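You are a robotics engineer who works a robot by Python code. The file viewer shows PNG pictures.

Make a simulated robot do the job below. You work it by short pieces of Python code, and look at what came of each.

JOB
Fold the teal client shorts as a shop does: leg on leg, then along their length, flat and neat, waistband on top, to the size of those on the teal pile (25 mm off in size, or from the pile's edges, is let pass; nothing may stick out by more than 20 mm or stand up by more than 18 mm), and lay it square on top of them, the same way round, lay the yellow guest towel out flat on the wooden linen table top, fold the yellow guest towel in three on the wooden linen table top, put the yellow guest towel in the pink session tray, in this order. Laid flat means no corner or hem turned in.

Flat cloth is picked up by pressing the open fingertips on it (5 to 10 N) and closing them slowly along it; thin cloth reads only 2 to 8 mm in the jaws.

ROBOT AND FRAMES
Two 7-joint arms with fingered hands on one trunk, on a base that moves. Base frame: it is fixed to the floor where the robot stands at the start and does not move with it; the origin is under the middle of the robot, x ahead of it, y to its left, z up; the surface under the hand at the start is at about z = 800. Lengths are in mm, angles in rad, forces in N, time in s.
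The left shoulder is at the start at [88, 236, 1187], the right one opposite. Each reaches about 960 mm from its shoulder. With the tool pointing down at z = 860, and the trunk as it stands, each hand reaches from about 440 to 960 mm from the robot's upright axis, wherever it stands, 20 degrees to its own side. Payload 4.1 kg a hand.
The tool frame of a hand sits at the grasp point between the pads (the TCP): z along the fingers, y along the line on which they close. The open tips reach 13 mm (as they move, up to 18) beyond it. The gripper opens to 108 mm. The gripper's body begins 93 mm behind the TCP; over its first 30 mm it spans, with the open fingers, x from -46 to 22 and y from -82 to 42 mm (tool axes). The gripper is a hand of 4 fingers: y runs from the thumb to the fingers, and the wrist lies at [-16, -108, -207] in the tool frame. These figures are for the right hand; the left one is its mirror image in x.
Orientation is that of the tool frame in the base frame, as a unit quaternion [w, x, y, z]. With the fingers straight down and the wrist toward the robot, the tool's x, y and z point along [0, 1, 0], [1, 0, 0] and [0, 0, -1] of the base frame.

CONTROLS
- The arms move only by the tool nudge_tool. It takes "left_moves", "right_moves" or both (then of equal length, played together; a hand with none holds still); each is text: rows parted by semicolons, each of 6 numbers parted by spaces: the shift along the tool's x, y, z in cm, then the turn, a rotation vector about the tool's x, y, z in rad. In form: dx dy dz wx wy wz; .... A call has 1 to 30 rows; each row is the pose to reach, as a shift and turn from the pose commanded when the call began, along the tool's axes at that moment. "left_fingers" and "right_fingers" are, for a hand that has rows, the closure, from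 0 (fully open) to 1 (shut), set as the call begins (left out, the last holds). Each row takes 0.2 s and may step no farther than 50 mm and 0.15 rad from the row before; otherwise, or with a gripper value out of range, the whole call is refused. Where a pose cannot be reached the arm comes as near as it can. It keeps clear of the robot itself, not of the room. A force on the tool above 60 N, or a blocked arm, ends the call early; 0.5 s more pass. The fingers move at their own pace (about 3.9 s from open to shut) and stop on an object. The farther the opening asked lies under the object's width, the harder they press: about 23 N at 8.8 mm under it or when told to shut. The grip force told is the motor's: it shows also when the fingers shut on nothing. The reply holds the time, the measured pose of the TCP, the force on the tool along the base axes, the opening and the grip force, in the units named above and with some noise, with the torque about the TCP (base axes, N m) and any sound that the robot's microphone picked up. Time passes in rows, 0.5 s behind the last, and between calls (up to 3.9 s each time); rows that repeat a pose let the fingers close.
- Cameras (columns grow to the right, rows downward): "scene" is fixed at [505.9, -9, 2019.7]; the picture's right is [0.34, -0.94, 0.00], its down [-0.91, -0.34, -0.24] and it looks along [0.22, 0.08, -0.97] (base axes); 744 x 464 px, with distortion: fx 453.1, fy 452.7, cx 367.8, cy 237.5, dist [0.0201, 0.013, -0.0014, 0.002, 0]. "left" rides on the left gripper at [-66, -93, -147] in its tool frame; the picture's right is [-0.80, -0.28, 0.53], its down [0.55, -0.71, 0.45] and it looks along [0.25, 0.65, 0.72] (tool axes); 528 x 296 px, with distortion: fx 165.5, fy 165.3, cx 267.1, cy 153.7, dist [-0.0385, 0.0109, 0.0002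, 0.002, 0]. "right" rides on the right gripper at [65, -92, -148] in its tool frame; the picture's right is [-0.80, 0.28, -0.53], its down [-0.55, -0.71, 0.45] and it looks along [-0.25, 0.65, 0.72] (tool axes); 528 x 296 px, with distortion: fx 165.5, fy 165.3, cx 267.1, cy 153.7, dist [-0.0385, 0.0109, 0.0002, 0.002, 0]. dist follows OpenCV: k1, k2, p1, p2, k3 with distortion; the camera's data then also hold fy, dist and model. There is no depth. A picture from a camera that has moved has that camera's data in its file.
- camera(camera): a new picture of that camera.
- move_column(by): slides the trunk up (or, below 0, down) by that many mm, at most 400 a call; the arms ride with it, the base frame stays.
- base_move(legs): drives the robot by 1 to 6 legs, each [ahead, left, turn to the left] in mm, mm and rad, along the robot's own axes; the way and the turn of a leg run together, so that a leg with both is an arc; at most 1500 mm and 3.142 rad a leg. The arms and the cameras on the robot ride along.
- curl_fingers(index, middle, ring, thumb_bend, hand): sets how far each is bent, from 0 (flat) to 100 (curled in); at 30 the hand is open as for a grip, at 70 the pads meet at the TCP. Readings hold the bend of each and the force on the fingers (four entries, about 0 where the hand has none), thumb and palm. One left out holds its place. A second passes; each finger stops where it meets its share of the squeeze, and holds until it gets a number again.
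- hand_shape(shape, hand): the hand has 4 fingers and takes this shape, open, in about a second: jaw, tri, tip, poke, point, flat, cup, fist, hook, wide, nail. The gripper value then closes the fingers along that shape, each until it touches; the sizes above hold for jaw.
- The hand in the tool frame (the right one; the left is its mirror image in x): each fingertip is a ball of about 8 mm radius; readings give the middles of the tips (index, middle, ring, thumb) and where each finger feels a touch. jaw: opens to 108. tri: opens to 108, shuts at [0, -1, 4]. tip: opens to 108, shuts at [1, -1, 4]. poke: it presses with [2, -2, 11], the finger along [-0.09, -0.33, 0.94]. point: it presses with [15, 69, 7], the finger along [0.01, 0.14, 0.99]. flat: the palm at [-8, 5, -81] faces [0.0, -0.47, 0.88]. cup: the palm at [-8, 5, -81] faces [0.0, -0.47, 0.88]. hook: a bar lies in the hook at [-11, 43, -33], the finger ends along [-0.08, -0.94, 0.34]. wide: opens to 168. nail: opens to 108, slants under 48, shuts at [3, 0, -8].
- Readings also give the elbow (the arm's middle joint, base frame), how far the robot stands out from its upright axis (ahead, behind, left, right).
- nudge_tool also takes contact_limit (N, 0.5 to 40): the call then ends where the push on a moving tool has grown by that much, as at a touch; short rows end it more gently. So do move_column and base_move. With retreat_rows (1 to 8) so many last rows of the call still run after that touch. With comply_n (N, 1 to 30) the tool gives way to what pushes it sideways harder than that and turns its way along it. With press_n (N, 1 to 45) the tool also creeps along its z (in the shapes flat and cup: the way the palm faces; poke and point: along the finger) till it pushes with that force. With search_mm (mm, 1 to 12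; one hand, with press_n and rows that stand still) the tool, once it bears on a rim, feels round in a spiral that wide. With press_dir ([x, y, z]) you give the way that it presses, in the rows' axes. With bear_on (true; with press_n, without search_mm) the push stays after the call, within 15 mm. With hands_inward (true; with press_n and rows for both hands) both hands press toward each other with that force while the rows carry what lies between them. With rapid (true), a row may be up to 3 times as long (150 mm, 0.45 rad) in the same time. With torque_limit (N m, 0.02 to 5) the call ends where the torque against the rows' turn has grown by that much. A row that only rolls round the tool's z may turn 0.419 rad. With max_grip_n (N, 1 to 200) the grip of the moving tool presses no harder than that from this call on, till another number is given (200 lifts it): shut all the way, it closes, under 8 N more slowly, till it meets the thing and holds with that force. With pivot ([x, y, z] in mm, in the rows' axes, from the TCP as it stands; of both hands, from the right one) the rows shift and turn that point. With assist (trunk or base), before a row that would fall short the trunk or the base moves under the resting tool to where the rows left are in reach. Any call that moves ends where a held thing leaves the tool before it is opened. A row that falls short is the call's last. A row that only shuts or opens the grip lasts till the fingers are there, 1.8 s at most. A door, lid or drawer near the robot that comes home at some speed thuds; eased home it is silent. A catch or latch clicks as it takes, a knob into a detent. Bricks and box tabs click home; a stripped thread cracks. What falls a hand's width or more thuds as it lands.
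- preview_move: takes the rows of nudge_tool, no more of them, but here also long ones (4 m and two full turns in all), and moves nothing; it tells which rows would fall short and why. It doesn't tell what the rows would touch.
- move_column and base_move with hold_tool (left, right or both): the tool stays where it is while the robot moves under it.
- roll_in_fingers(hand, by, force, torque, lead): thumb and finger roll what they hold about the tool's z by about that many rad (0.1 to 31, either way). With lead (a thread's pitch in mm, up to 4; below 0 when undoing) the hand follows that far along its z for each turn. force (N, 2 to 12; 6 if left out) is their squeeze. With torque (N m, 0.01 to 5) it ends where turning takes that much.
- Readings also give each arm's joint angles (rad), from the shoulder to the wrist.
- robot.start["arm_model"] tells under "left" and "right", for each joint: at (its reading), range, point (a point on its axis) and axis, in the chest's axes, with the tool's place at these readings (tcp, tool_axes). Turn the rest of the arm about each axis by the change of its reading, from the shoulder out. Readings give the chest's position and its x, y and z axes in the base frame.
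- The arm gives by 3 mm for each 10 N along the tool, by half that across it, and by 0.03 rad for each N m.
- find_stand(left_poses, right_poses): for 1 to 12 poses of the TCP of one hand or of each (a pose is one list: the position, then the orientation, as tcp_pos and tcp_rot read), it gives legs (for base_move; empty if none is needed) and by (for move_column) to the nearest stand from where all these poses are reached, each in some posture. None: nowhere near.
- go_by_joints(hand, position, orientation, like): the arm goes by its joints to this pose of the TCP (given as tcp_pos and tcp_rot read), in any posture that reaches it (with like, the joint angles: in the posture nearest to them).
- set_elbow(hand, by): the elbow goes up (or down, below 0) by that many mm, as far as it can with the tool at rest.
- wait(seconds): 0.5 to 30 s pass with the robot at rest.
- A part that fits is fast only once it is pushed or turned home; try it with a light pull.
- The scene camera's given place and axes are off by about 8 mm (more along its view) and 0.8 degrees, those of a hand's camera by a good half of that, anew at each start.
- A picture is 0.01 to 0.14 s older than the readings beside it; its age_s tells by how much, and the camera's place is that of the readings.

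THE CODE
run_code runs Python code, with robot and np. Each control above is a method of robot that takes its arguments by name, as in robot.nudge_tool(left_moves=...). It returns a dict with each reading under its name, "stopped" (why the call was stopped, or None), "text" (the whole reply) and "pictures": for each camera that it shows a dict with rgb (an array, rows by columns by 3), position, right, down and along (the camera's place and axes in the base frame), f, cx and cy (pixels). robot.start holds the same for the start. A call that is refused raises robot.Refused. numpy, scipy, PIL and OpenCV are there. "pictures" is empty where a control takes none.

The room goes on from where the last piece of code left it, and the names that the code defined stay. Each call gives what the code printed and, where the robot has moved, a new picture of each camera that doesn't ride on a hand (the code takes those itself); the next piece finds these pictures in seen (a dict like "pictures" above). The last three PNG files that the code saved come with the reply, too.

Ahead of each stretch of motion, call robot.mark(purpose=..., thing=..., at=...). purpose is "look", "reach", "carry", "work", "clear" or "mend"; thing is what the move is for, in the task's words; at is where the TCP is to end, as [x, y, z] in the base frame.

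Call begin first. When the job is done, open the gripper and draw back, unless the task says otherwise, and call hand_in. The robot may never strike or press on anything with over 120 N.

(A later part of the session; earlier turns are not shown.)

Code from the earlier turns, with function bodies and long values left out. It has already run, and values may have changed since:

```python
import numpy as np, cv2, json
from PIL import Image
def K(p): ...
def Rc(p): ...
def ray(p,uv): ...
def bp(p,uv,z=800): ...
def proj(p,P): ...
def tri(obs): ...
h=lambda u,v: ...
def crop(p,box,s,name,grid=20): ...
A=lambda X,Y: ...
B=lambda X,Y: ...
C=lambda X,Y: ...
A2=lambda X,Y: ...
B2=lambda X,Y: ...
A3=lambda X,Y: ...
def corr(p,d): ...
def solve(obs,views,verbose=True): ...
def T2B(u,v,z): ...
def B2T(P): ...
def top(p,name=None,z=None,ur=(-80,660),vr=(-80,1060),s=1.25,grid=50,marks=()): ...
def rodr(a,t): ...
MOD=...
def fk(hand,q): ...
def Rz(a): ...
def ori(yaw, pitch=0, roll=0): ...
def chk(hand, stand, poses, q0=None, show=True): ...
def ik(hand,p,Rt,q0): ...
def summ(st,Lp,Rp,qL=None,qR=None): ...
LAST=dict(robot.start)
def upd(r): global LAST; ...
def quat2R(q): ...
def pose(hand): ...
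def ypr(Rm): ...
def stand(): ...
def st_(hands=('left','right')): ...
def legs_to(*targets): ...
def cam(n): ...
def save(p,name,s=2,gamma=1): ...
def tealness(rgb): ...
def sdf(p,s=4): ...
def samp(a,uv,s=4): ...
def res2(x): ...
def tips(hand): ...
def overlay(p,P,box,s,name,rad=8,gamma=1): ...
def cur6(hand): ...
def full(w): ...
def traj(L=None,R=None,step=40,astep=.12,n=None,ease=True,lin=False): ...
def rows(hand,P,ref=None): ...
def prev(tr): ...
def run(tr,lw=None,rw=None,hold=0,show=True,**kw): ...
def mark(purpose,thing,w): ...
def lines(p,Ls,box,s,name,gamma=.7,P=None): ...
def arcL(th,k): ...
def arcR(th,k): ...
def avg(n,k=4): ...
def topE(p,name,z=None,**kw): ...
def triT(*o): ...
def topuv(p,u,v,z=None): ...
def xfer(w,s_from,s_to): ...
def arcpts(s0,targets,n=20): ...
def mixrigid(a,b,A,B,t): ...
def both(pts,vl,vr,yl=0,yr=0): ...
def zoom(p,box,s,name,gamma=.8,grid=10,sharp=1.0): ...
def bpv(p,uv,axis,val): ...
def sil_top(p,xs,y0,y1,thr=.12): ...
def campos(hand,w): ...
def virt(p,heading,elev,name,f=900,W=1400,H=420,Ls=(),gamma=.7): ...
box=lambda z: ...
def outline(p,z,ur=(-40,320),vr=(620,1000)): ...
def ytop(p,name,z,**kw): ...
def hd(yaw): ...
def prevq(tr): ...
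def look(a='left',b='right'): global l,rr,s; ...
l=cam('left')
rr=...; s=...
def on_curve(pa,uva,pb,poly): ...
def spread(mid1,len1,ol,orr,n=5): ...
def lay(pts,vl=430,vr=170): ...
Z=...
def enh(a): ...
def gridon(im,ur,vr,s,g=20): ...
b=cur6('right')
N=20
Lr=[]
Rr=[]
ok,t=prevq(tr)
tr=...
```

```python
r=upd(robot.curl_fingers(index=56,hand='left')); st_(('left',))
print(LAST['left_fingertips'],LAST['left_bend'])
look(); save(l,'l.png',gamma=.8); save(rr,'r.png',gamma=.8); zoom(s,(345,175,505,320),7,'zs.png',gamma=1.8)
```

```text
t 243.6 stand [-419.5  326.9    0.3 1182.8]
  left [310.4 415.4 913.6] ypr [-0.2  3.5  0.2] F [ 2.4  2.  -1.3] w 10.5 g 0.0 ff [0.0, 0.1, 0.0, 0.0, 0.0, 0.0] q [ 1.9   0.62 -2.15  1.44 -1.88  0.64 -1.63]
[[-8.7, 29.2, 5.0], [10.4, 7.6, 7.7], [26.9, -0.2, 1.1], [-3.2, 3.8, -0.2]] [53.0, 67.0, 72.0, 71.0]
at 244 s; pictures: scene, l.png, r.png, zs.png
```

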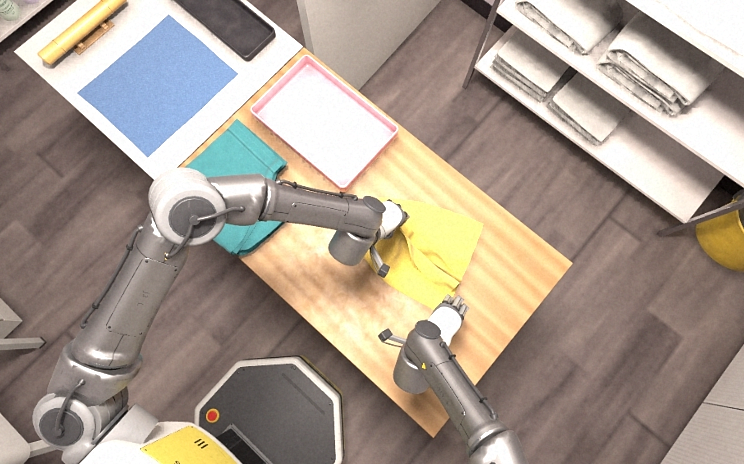

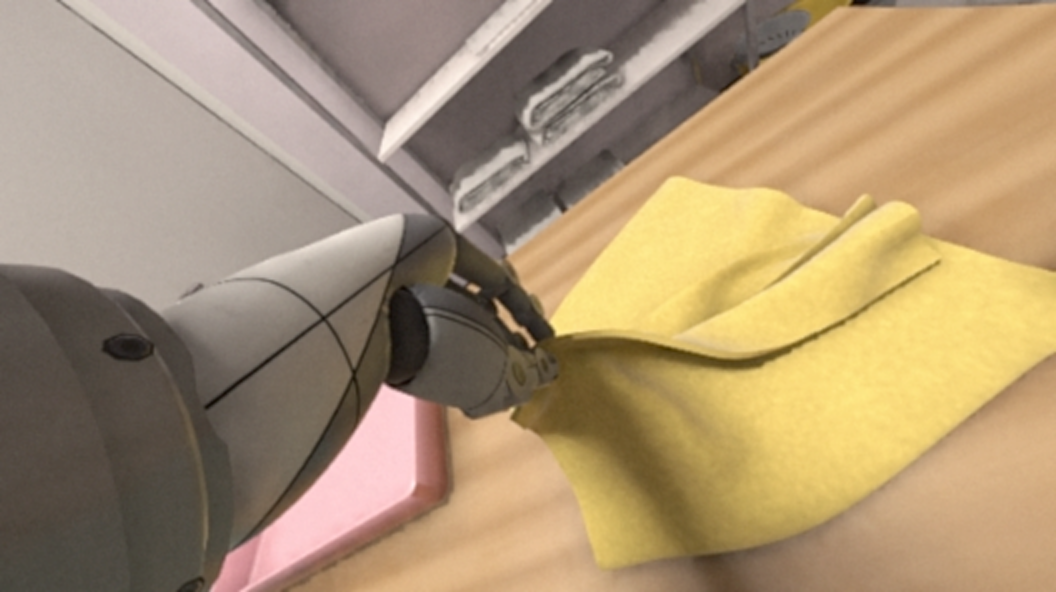

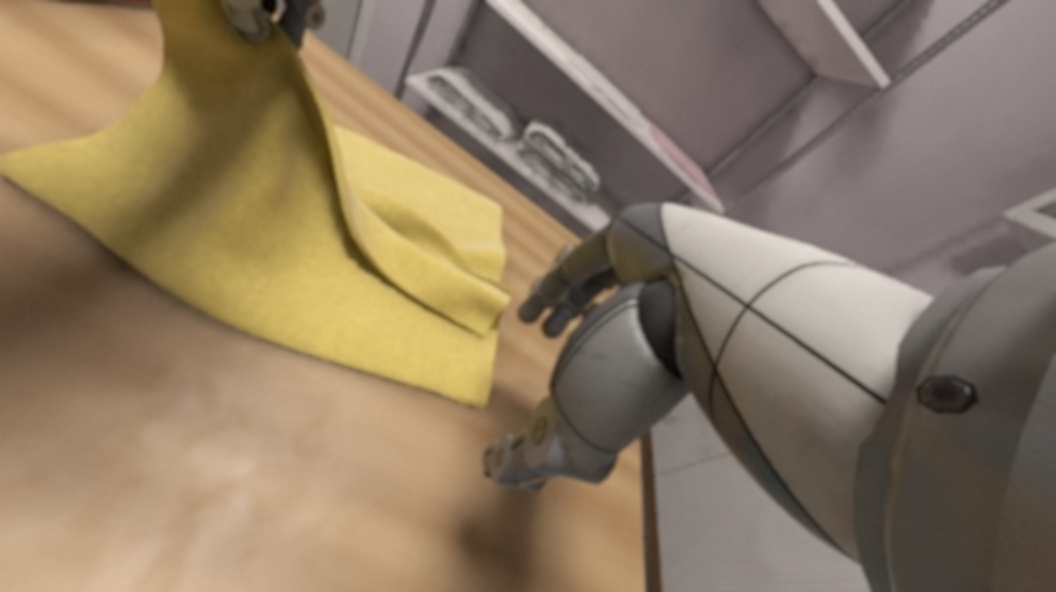

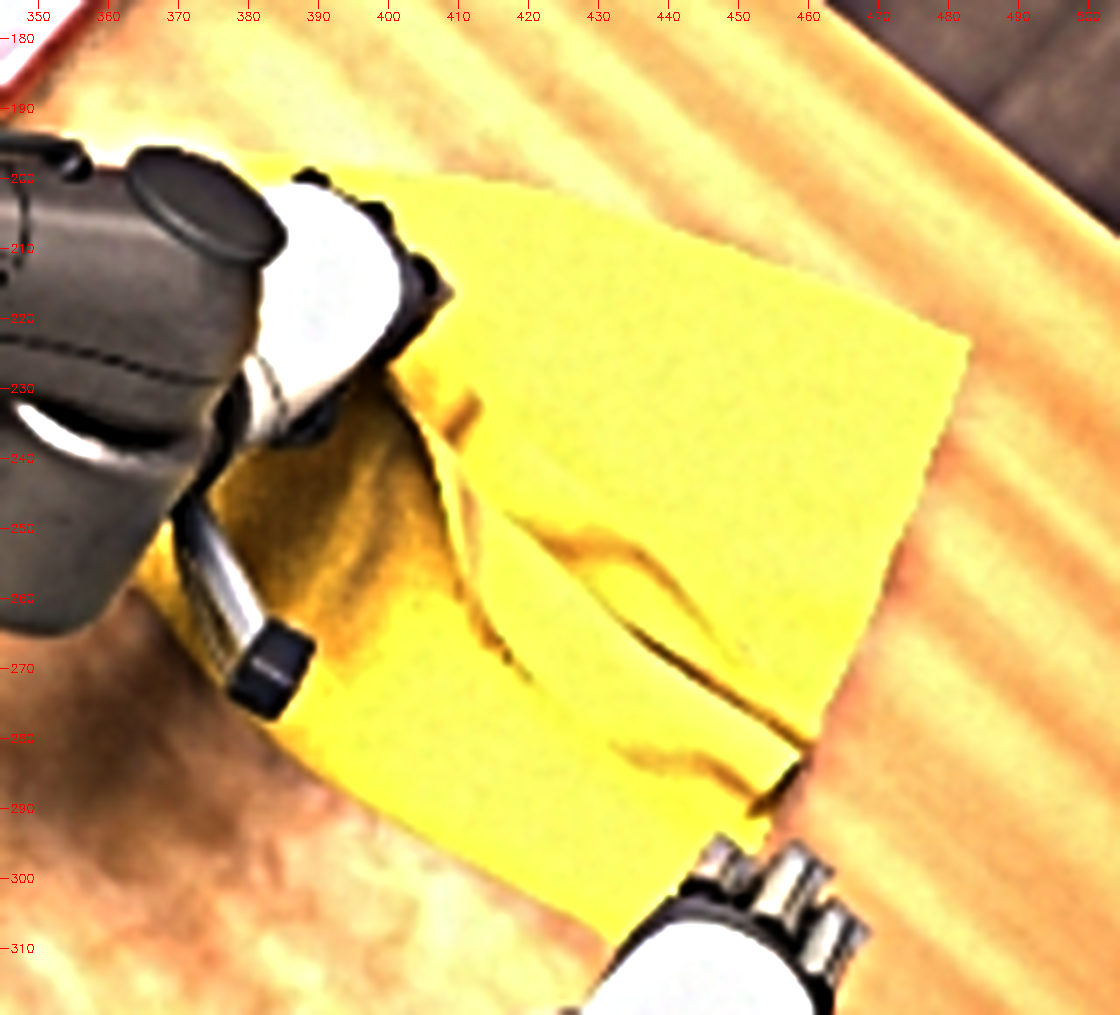

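```python
r=upd(robot.nudge_tool(left_moves=Z(4),left_fingers=1.0)); st_(('left',))
print(LAST['left_fingertips'],LAST['left_bend'])
look(); zoom(l,(220,130,380,250),6,'zl.png',gamma=.7); save(rr,'r.png',gamma=.8)
L=[(315,425,1050,0,10,0),(325,450,1250,0,20,0),(335,470,1425,0,28,0)]
R=[(200,190,960,-8,6,10),(175,230,1070,-22,5,30),(170,290,1170,-32,5,48)]
tr=traj(L=L,R=R,step=36); print(len(tr['left']),prevq(tr))
```

```text
t 245.3 stand [-419.5  326.9    0.3 1182.8]
  left [310.4 415.4 913.6] ypr [-0.2  3.5  0.2] F [ 2.4  2.  -1.3] w 0.0 g 22.4 ff [0.0, 0.0, 0.0, 0.0, 0.1, 0.1] q [ 1.9   0.62 -2.15  1.44 -1.88  0.64 -1.63]
[[-9.6, 15.7, 6.3], [9.7, 5.8, 6.9], [26.7, 0.8, 1.2], [-3.3, 0.0, 1.2]] [62.0, 68.0, 71.0, 72.0]
18 (True, 'every row is in reach')
at 246 s; pictures: scene, zl.png, r.png
```

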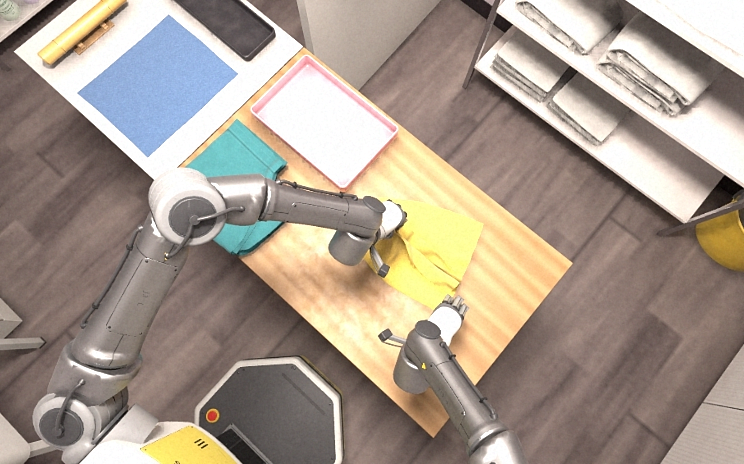

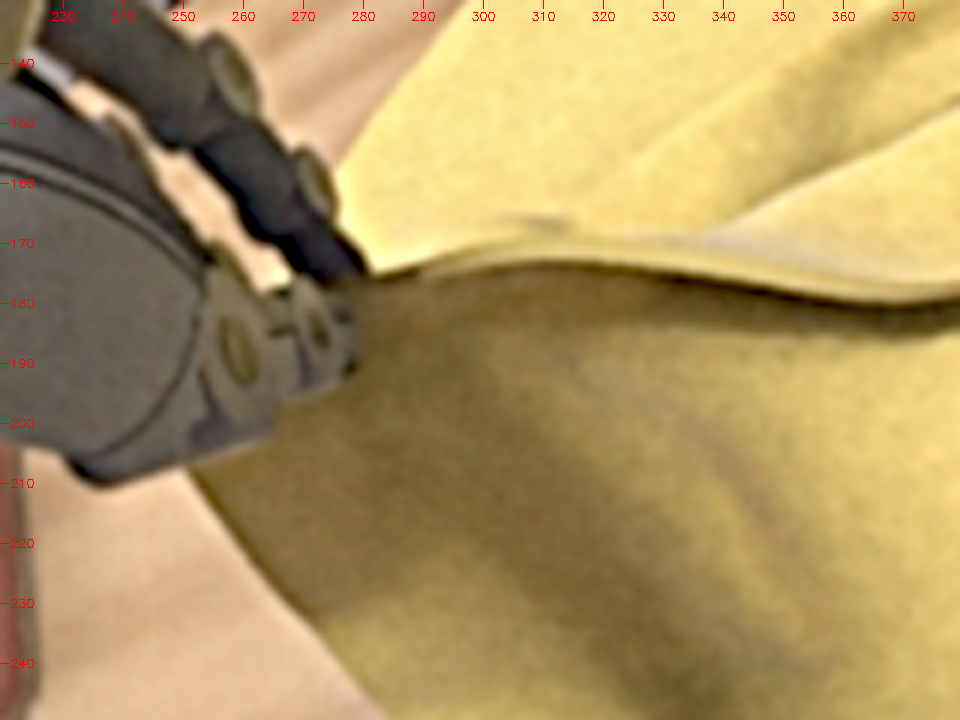

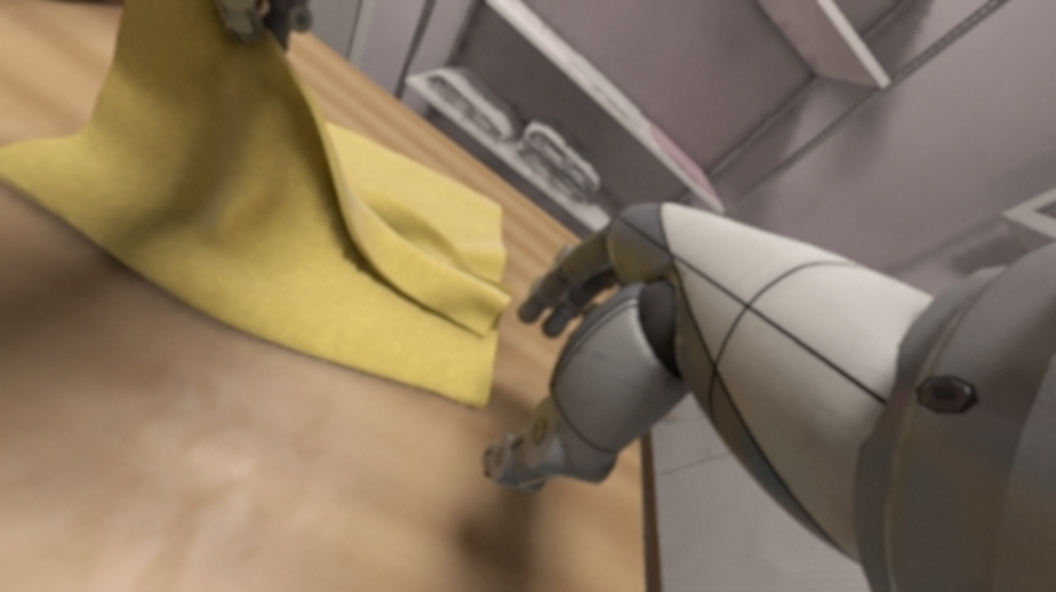

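```python
L=[(315,420,1050,0,10,0),(325,435,1250,0,20,0),(335,450,1405,0,28,0)]
R=[(195,180,960,-8,6,10),(165,205,1070,-20,5,28),(165,250,1160,-30,5,45)]
tr=traj(L=L,R=R,step=30); ok,t=prevq(tr); print(ok,t,len(tr['left']))
if ok:
    mark('mend','yellow guest towel',L[-1])
    r=run(tr)
    print(LAST['left_fingertips'])
    look(); save(l,'l.png',gamma=.8); save(rr,'r.png',gamma=.8); save(s,'s.png')
```

```text
True every row is in reach 21
t 251.6 stand [-419.5  326.9    0.3 1182.4]
  left [ 331.   450.7 1405. ] ypr [ 0.  28.2  0. ] F [ 3.3  1.  -0.4] w 0.0 g 22.9 ff [0.0, 0.0, 0.0, 0.1, 0.0, 0.0] q [ 2.42  0.95 -1.96  1.26 -1.53  0.87 -2.25]
  right [ 164.9  250.8 1159.3] ypr [-29.9   5.4  44.8] F [-1.2  0.2  0.3] w 72.8 g 0.0 ff [0.0, 0.1, 0.1, 0.1, 0.0, 0.0] q [ 2.11  1.14 -1.7   2.22 -2.15  1.12 -0.52]
[[-9.8, 13.2, 4.1], [11.6, 3.1, 5.9], [26.7, 0.8, 1.2], [-4.2, 0.7, 1.1]]
at 259 s; pictures: scene, l.png, r.png, s.png
```

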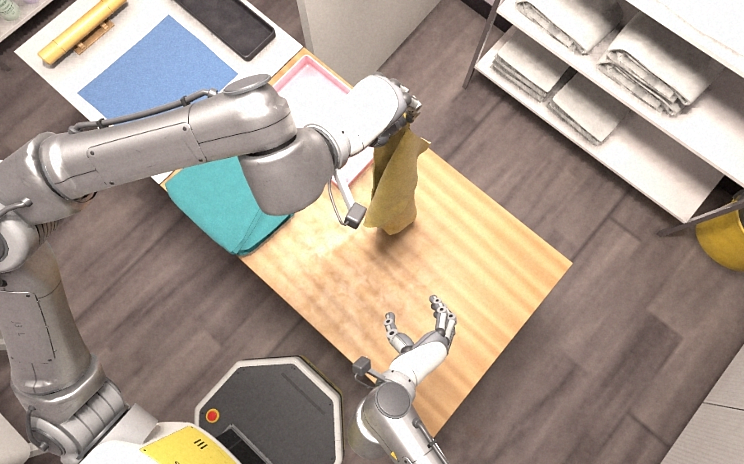

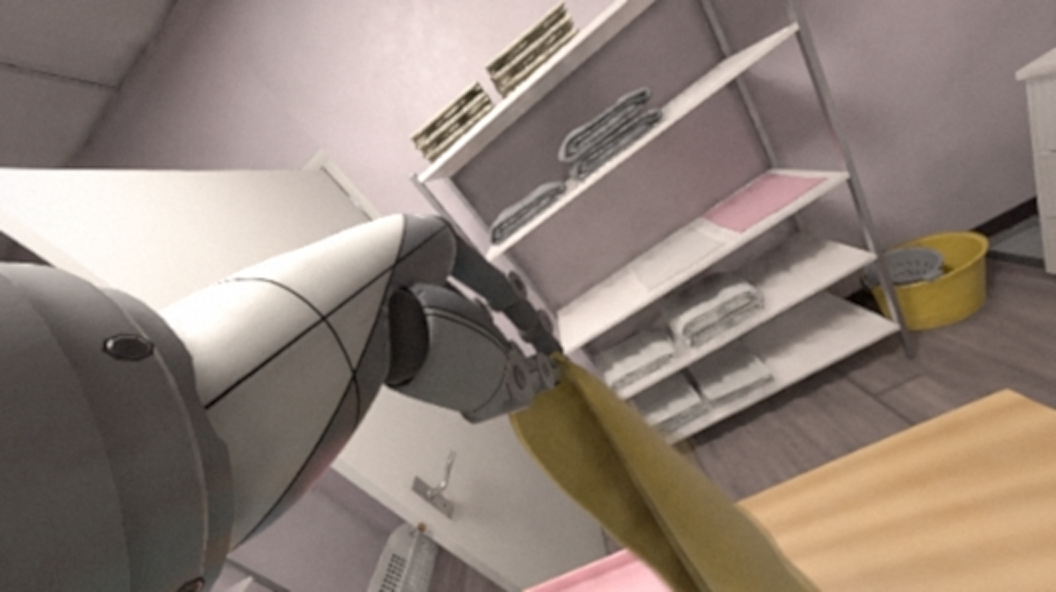

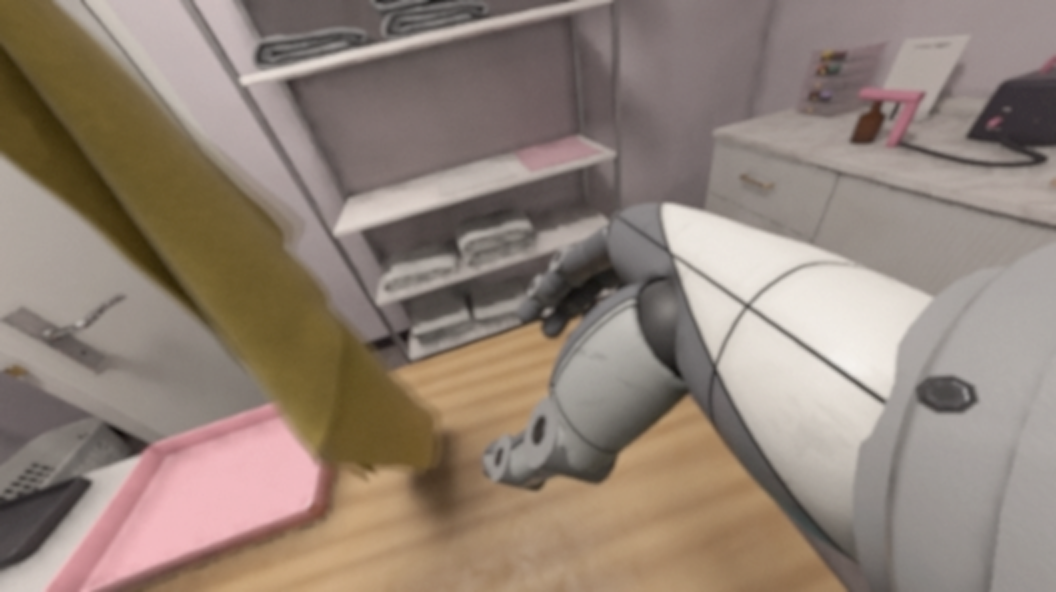

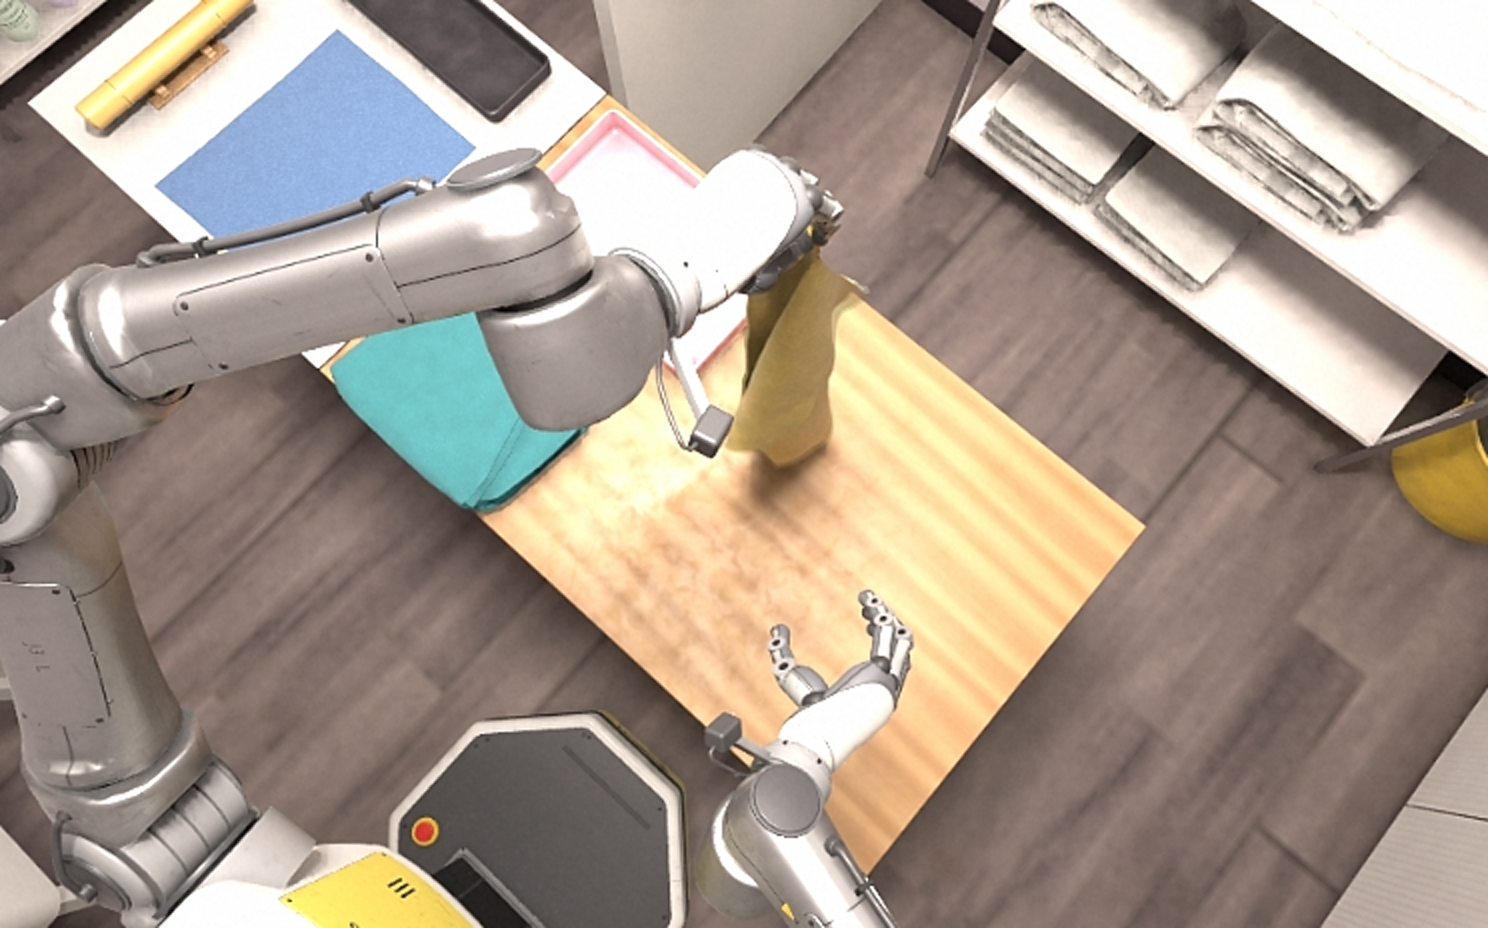

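```python
l=cam('left'); rr=cam('right'); s=cam('scene')
zoom(s,(345,100,455,250),7,'zs.png',gamma=.9); zoom(rr,(0,0,250,260),4,'zr.png',gamma=.6,sharp=1.5); zoom(l,(240,160,430,296),6,'zl.png',gamma=.6,sharp=1.5)
```

```text
at 259 s; pictures: zs.png, zr.png, zl.png
```

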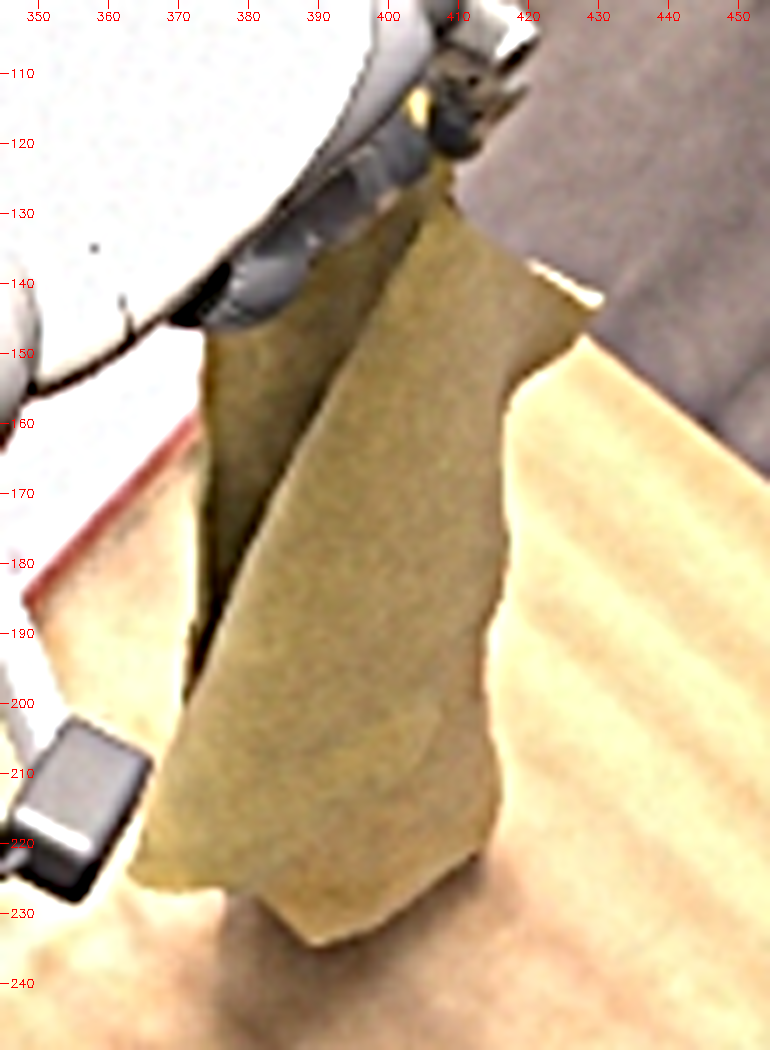

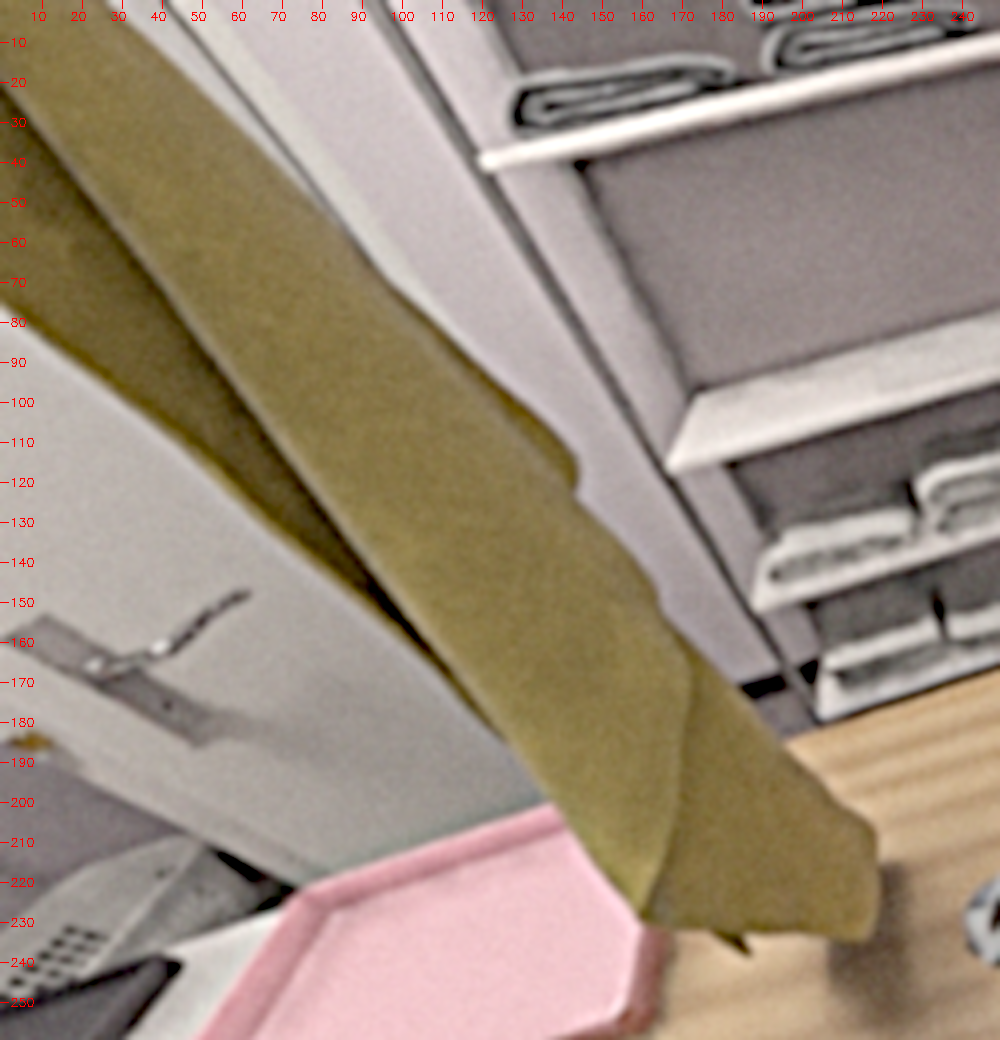

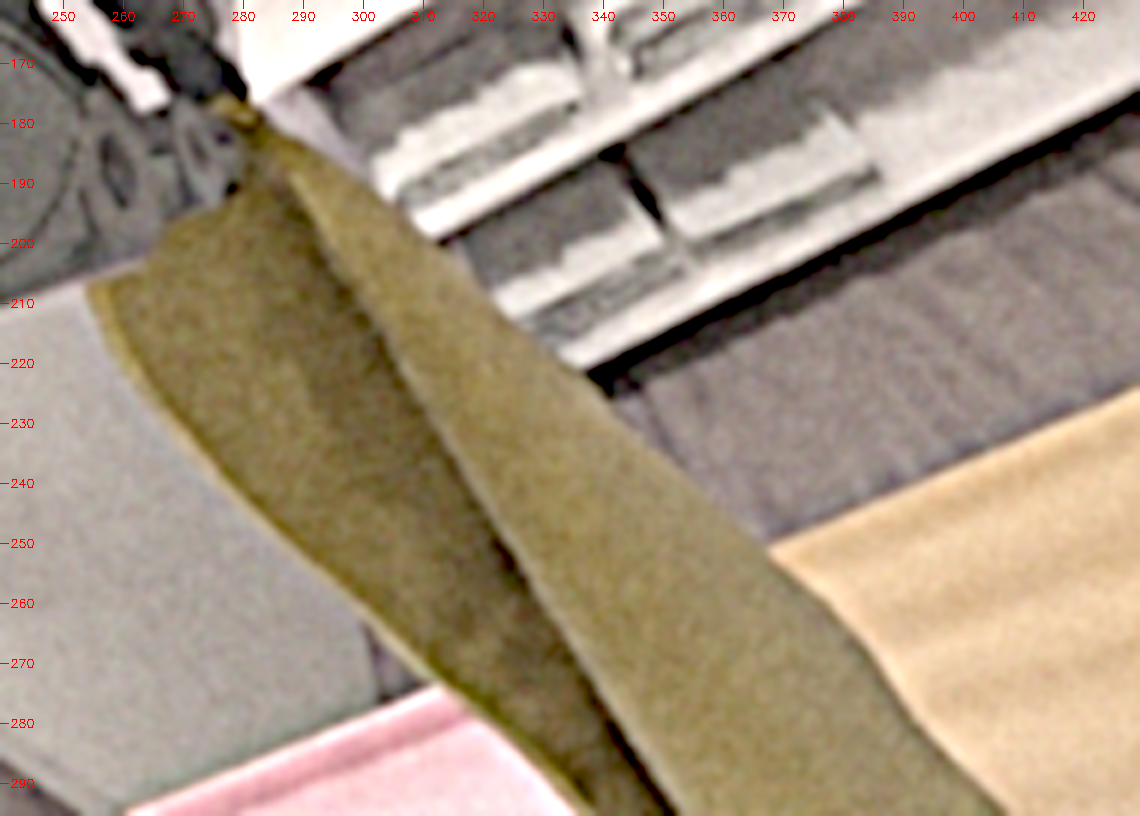

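```python
l=cam('left'); rr=cam('right'); s=cam('scene')
B,e=triT((s,(430.3,143.3)),(rr,(143.5,117))); print('B',B,e,np.linalg.norm(B-cur6('left')[:3]))
for nm,a,b in [('fold bottom',(363.5,224.5),(160,229)),('lowest',(390,234.5),(216,234))]:
    print(nm,triT((s,a),(rr,b)))
# epipolar curves of scene edge points in the right picture
im=cv2.resize(rr['rgb'][20:200,40:220],None,fx=6,fy=6,interpolation=cv2.INTER_CUBIC); im=(255*(im/255.)**.6).astype(np.uint8).copy()
for q,c in [((420,137),(255,0,0)),((410,130),(0,160,0)),((423,152),(0,0,255)),((417,158),(255,0,255)),((430.3,143.3),(0,0,0))]:
    for z in range(1100,1330,20):
        P=bpv(s,[q],2,z)[0]; uv=proj(rr,np.array([T2B(*P)]))[0]
        x,y=int((uv[0]-40+.5)*6),int((uv[1]-20+.5)*6); cv2.circle(im,(x,y),2,c,-1)
        if z%40==20: cv2.putText(im,str(z),(x+3,y),0,.35,c,1)
Image.fromarray(im).save('zr.png'); zoom(s,(395,110,445,175),14,'zs.png',gamma=.9)
print(cur6('left'))
```

```text
B [ 432.5  437.  1181.6] [[-0.3, -0.1], [0.2, -0.1]] 245.77864481176084
fold bottom (array([ 250.2,  449.9, 1037.3]), [[0.5, -0.0], [-0.6, 0.6]])
lowest (array([313.1, 412.5, 847. ]), [[0.7, 0.1], [-0.5, 0.5]])
[ 330.95019547  450.68281572 1405.            0.02699685   28.18850198    0.02096315]
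at 259 s; pictures: zr.png, zs.png
```

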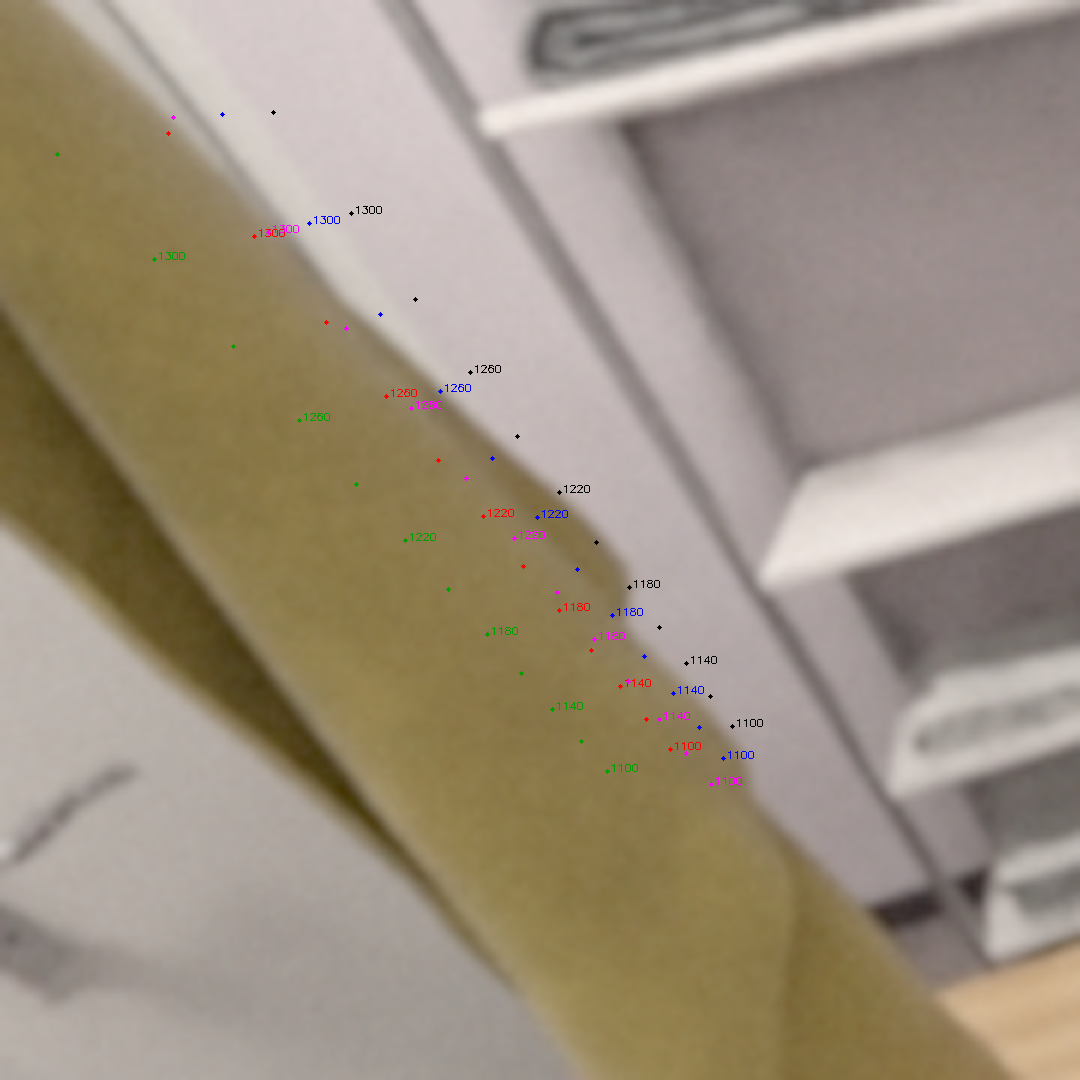

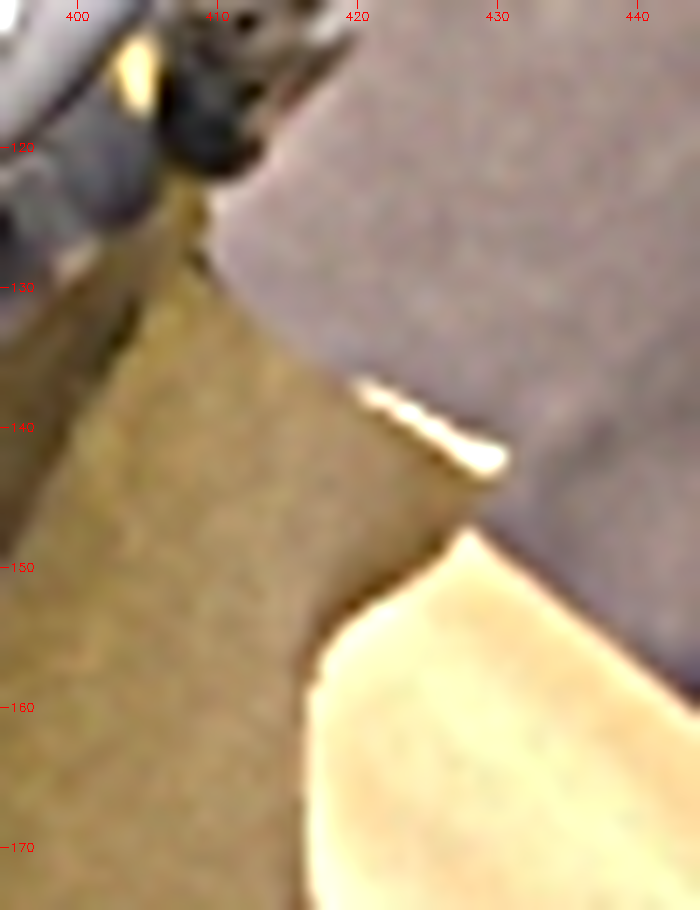

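```python
S=stand(); print(MOD['left']['rg'].round(2).T)
for pos in [(330,450,1405),(250,420,1405)]:
  for yaw in (-30,-50,-70,-90):
    for p,rl in ((28,0),(45,0),(60,0),(45,25),(30,35)):
        tr=traj(L=[(*pos,yaw,p,rl)],step=30); ok,t=prevq(tr)
        print(pos,yaw,p,rl,ok,'' if ok else t[:150])
```

```text
[[-1.15 -0.4  -2.57  0.03 -2.86 -2.01 -3.  ]
 [ 2.97  2.57  2.57  2.51  2.86  2.01  3.  ]]
(330, 450, 1405) -30 28 0 True 
(330, 450, 1405) -30 45 0 True 
(330, 450, 1405) -30 60 0 True 
(330, 450, 1405) -30 45 25 True 
(330, 450, 1405) -30 30 35 False left hand would fall short: row 9 (row 9: joint 7 at its end (1 is at the shoulder); short by 2.0 mm and 0.07 rad; another posture of the arm reaches 
(330, 450, 1405) -50 28 0 False left hand would fall short: row 7, 8, 9, 10 (row 7: joint 7 at its end (1 is at the shoulder); short by 0.0 mm and 0.14 rad; another posture of the ar
(330, 450, 1405) -50 45 0 False left hand would fall short: row 7, 8, 9, 10 (row 7: joint 7 at its end (1 is at the shoulder); short by 0.0 mm and 0.087 rad; another posture of the a
(330, 450, 1405) -50 60 0 False left hand would fall short: row 8, 9, 10, 11 (row 8: joint 7 at its end (1 is at the shoulder); short by 0.0 mm and 0.087 rad; another posture of the 
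(330, 450, 1405) -50 45 25 False left hand would fall short: row 8, 9, 10, 11, 12 (row 8: joint 7 at its end (1 is at the shoulder); short by 1.0 mm and 0.105 rad; another posture of 
(330, 450, 1405) -50 30 35 False left hand would fall short: row 7, 8, 9, 10, 11, 12 (row 7: joint 7 at its end (1 is at the shoulder); short by 2.0 mm and 0.07 rad; another posture o
(330, 450, 1405) -70 28 0 False left hand would fall short: row 7, 8, 9, 10, 11, 12, 13 (row 7: joint 7 at its end (1 is at the shoulder); short by 0.0 mm and 0.157 rad; another post
(330, 450, 1405) -70 45 0 False left hand would fall short: row 7, 8, 9, 10, 11, 12, 13, 14 (row 7: joint 7 at its end (1 is at the shoulder); short by 0.0 mm and 0.07 rad; another p
(330, 450, 1405) -70 60 0 False left hand would fall short: row 8, 9, 10, 11, 12, 13, 14 (row 8: joint 7 at its end (1 is at the shoulder); short by 1.0 mm and 0.14 rad; another post
(330, 450, 1405) -70 45 25 False left hand would fall short: row 8, 9, 10, 11, 12, 13, 14, 15 (row 8: joint 7 at its end (1 is at the shoulder); short by 0.0 mm and 0.157 rad; another
(330, 450, 1405) -70 30 35 False left hand would fall short: row 7, 8, 9, 10, 11, 12, 13, 14, 15 (row 7: joint 7 at its end (1 is at the shoulder); short by 0.0 mm and 0.087 rad; anot
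(330, 450, 1405) -90 28 0 False left hand would fall short: row 7, 8, 9, 10, 11, 12, 13, 14, 15, 16, 17 (row 7: joint 7 at its end (1 is at the shoulder); short by 0.0 mm and 0.105 r
(330, 450, 1405) -90 45 0 False left hand would fall short: row 7, 8, 9, 10, 11, 12, 13, 14, 15, 16, 17 (row 7: joint 7 at its end (1 is at the shoulder); short by 0.0 mm and 0.087 r
(330, 450, 1405) -90 60 0 False left hand would fall short: row 8, 9, 10, 11, 12, 13, 14, 15, 16, 17, 18 (row 8: joint 7 at its end (1 is at the shoulder); short by 0.0 mm and 0.105 
(330, 450, 1405) -90 45 25 False left hand would fall short: row 7, 8, 9, 10, 11, 12, 13, 14, 15, 16, 17, 18 (row 7: joint 7 at its end (1 is at the shoulder); short by 0.0 mm and 0.0
(330, 450, 1405) -90 30 35 False left hand would fall short: row 7, 8, 9, 10, 11, 12, 13, 14, 15, 16, 17, 18 (row 7: joint 7 at its end (1 is at the shoulder); short by 0.0 mm and 0.0
(250, 420, 1405) -30 28 0 True 
(250, 420, 1405) -30 45 0 True 
(250, 420, 1405) -30 60 0 True 
(250, 420, 1405) -30 45 25 True 
(250, 420, 1405) -30 30 35 True 
(250, 420, 1405) -50 28 0 False left hand would fall short: row 8, 9, 10 (row 8: joint 7 at its end (1 is at the shoulder); short by 12.0 mm and 0.122 rad; another posture of the arm
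(250, 420, 1405) -50 45 0 False left hand would fall short: row 8, 9, 10 (row 8: joint 7 at its end (1 is at the shoulder); short by 4.0 mm and 0.052 rad; another posture of the arm 
(250, 420, 1405) -50 60 0 False left hand would fall short: row 10, 11 (row 10: joint 7 at its end (1 is at the shoulder); short by 8.0 mm and 0.087 rad; another posture of the arm r
(250, 420, 1405) -50 45 25 False left hand would fall short: row 9, 10, 11, 12 (row 9: joint 7 at its end (1 is at the shoulder); short by 4.0 mm and 0.07 rad; another posture of the 
(250, 420, 1405) -50 30 35 False left hand would fall short: row 9, 10, 11, 12 (row 9: joint 7 at its end (1 is at the shoulder); short by 7.0 mm and 0.122 rad; another posture of the
(250, 420, 1405) -70 28 0 False left hand would fall short: row 7, 8, 9, 10, 11, 12, 13 (row 7: joint 7 at its end (1 is at the shoulder); short by 6.0 mm and 0.087 rad; another post
(250, 420, 1405) -70 45 0 False left hand would fall short: row 8, 9, 10, 11, 12, 13, 14 (row 8: joint 7 at its end (1 is at the shoulder); short by 6.0 mm and 0.087 rad; another pos
(250, 420, 1405) -70 60 0 False left hand would fall short: row 9, 10, 11, 12, 13, 14 (row 9: joint 7 at its end (1 is at the shoulder); short by 10.0 mm and 0.157 rad; another postu
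(250, 420, 1405) -70 45 25 False left hand would fall short: row 8, 9, 10, 11, 12, 13, 14, 15 (row 8: joint 7 at its end (1 is at the shoulder); short by 5.0 mm and 0.087 rad; another
(250, 420, 1405) -70 30 35 False left hand would fall short: row 8, 9, 10, 11, 12, 13, 14, 15 (row 8: joint 7 at its end (1 is at the shoulder); short by 7.0 mm and 0.122 rad; another
(250, 420, 1405) -90 28 0 False left hand would fall short: row 8, 9, 10, 11, 12, 13, 14, 15, 16, 17 (row 8: joint 7 at its end (1 is at the shoulder); short by 8.0 mm and 0.157 rad;
(250, 420, 1405) -90 45 0 False left hand would fall short: row 8, 9, 10, 11, 12, 13, 14, 15, 16, 17 (row 8: joint 7 at its end (1 is at the shoulder); short by 6.0 mm and 0.105 rad;
(250, 420, 1405) -90 60 0 False left hand would fall short: row 9, 10, 11, 12, 13, 14, 15, 16, 17, 18 (row 9: joint 7 at its end (1 is at the shoulder); short by 4.0 mm and 0.122 rad
(250, 420, 1405) -90 45 25 False left hand would fall short: row 8, 9, 10, 11, 12, 13, 14, 15, 16, 17, 18 (row 8: joint 7 at its end (1 is at the shoulder); short by 5.0 mm and 0.105 
(250, 420, 1405) -90 30 35 False left hand would fall short: row 8, 9, 10, 11, 12, 13, 14, 15, 16, 17, 18 (row 8: joint 7 at its end (1 is at the shoulder); short by 7.0 mm and 0.14 r
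at 259 s; pictures: scene
```

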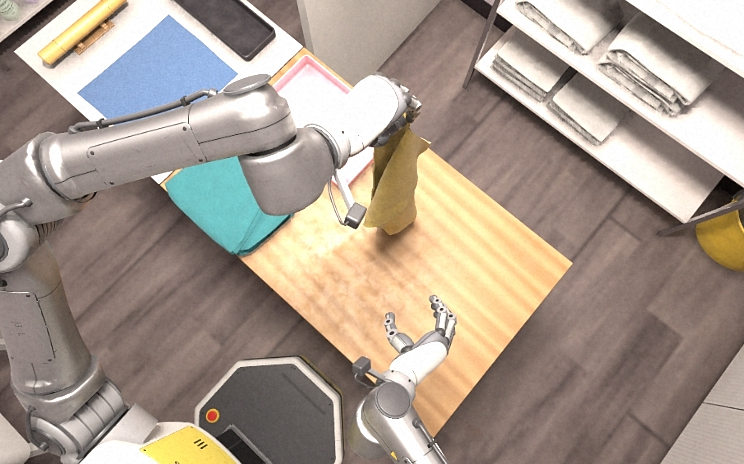

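```python
for lp in [(250,450),(230,470)]:
  for ry,rp,rl in [(35,5,50),(25,5,50),(35,10,40),(45,5,45)]:
    d=np.array([np.cos(np.radians(-48)),np.sin(np.radians(-48))]); Bp=np.array(lp)+102*d
    a=np.array([np.cos(np.radians(ry-90)),np.sin(np.radians(ry-90))])
    R=[(*(Bp+a*100),1215,ry,rp,rl),(*(Bp-a*20),1185,ry,rp,rl)]
    L=[(*lp,1405,-36,28,0)]*2
    tr=traj(L=L,R=R,step=30); ok,t=prevq(tr); print(lp,ry,rp,rl,np.round(R[0][:2]),ok,'' if ok else t[:200])
```

```text
(250, 450) 35 5 50 [376. 292.] True 
(250, 450) 25 5 50 [361. 284.] True 
(250, 450) 35 10 40 [376. 292.] True 
(250, 450) 45 5 45 [389. 303.] False right hand would fall short: row 14, 15, 16, 17, 18 (row 14: the arm is stretched; short by 8.0 mm and 0.052 rad; another posture of the arm reaches the last pose; with assist the robot looks for a pl
(230, 470) 35 5 50 [356. 312.] True 
(230, 470) 25 5 50 [341. 304.] True 
(230, 470) 35 10 40 [356. 312.] True 
(230, 470) 45 5 45 [369. 323.] False right hand would fall short: row 15, 16, 17 (row 15: joint 5 at its end (1 is at the shoulder); short by 4.0 mm and 0.017 rad; another posture of the arm reaches the last pose; with assist the robot l
at 259 s; pictures: scene
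```

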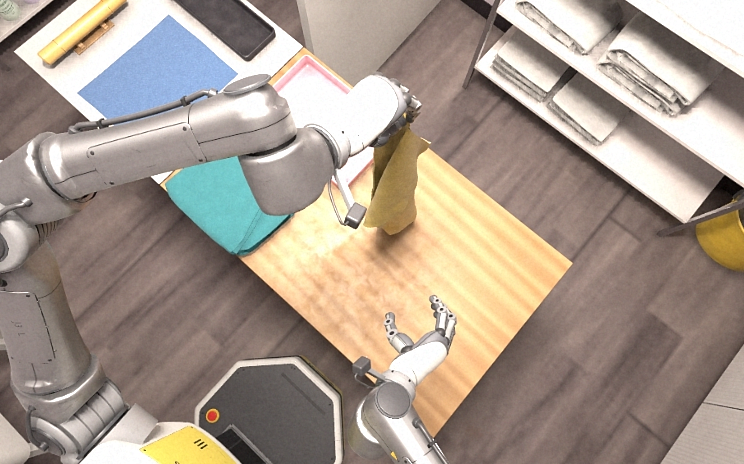

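```python
L=[(290,450,1405,-18,28,0),(250,452,1405,-36,28,0)]
R=[(275,245,1190,-2,5,48),(366,290,1212,28,5,50)]
tr=traj(L=L,R=R,step=22,astep=.09); ok,t=prevq(tr); print(ok,t,len(tr['left']))
if ok:
    mark('reach','yellow guest towel',R[-1])
    r=run(tr)
    look(); save(l,'l.png',gamma=.8); save(rr,'r.png',gamma=.8); save(s,'s.png')
```

```text
True every row is in reach 15
t 263.7 stand [-419.5  326.9    0.3 1183.3]
  left [ 251.   452.  1404.5] ypr [-35.7  28.2  -0.1] F [ 0.9  1.1 -0.2] w 0.0 g 23.3 ff [0.0, 0.0, 0.1, 0.0, 0.0, 0.1] q [ 1.91  1.21 -1.2   1.43 -1.3   0.91 -3.  ]
  right [ 365.6  290.4 1212.8] ypr [27.9  5.1 50.4] F [-0.6 -0.  -0.7] w 72.8 g 0.0 ff [0.1, 0.0, 0.0, 0.1, 0.1, 0.0] q [ 1.37  0.59 -0.53  0.76 -1.34  1.24 -2.98]
at 265 s; pictures: scene, l.png, r.png, s.png
```

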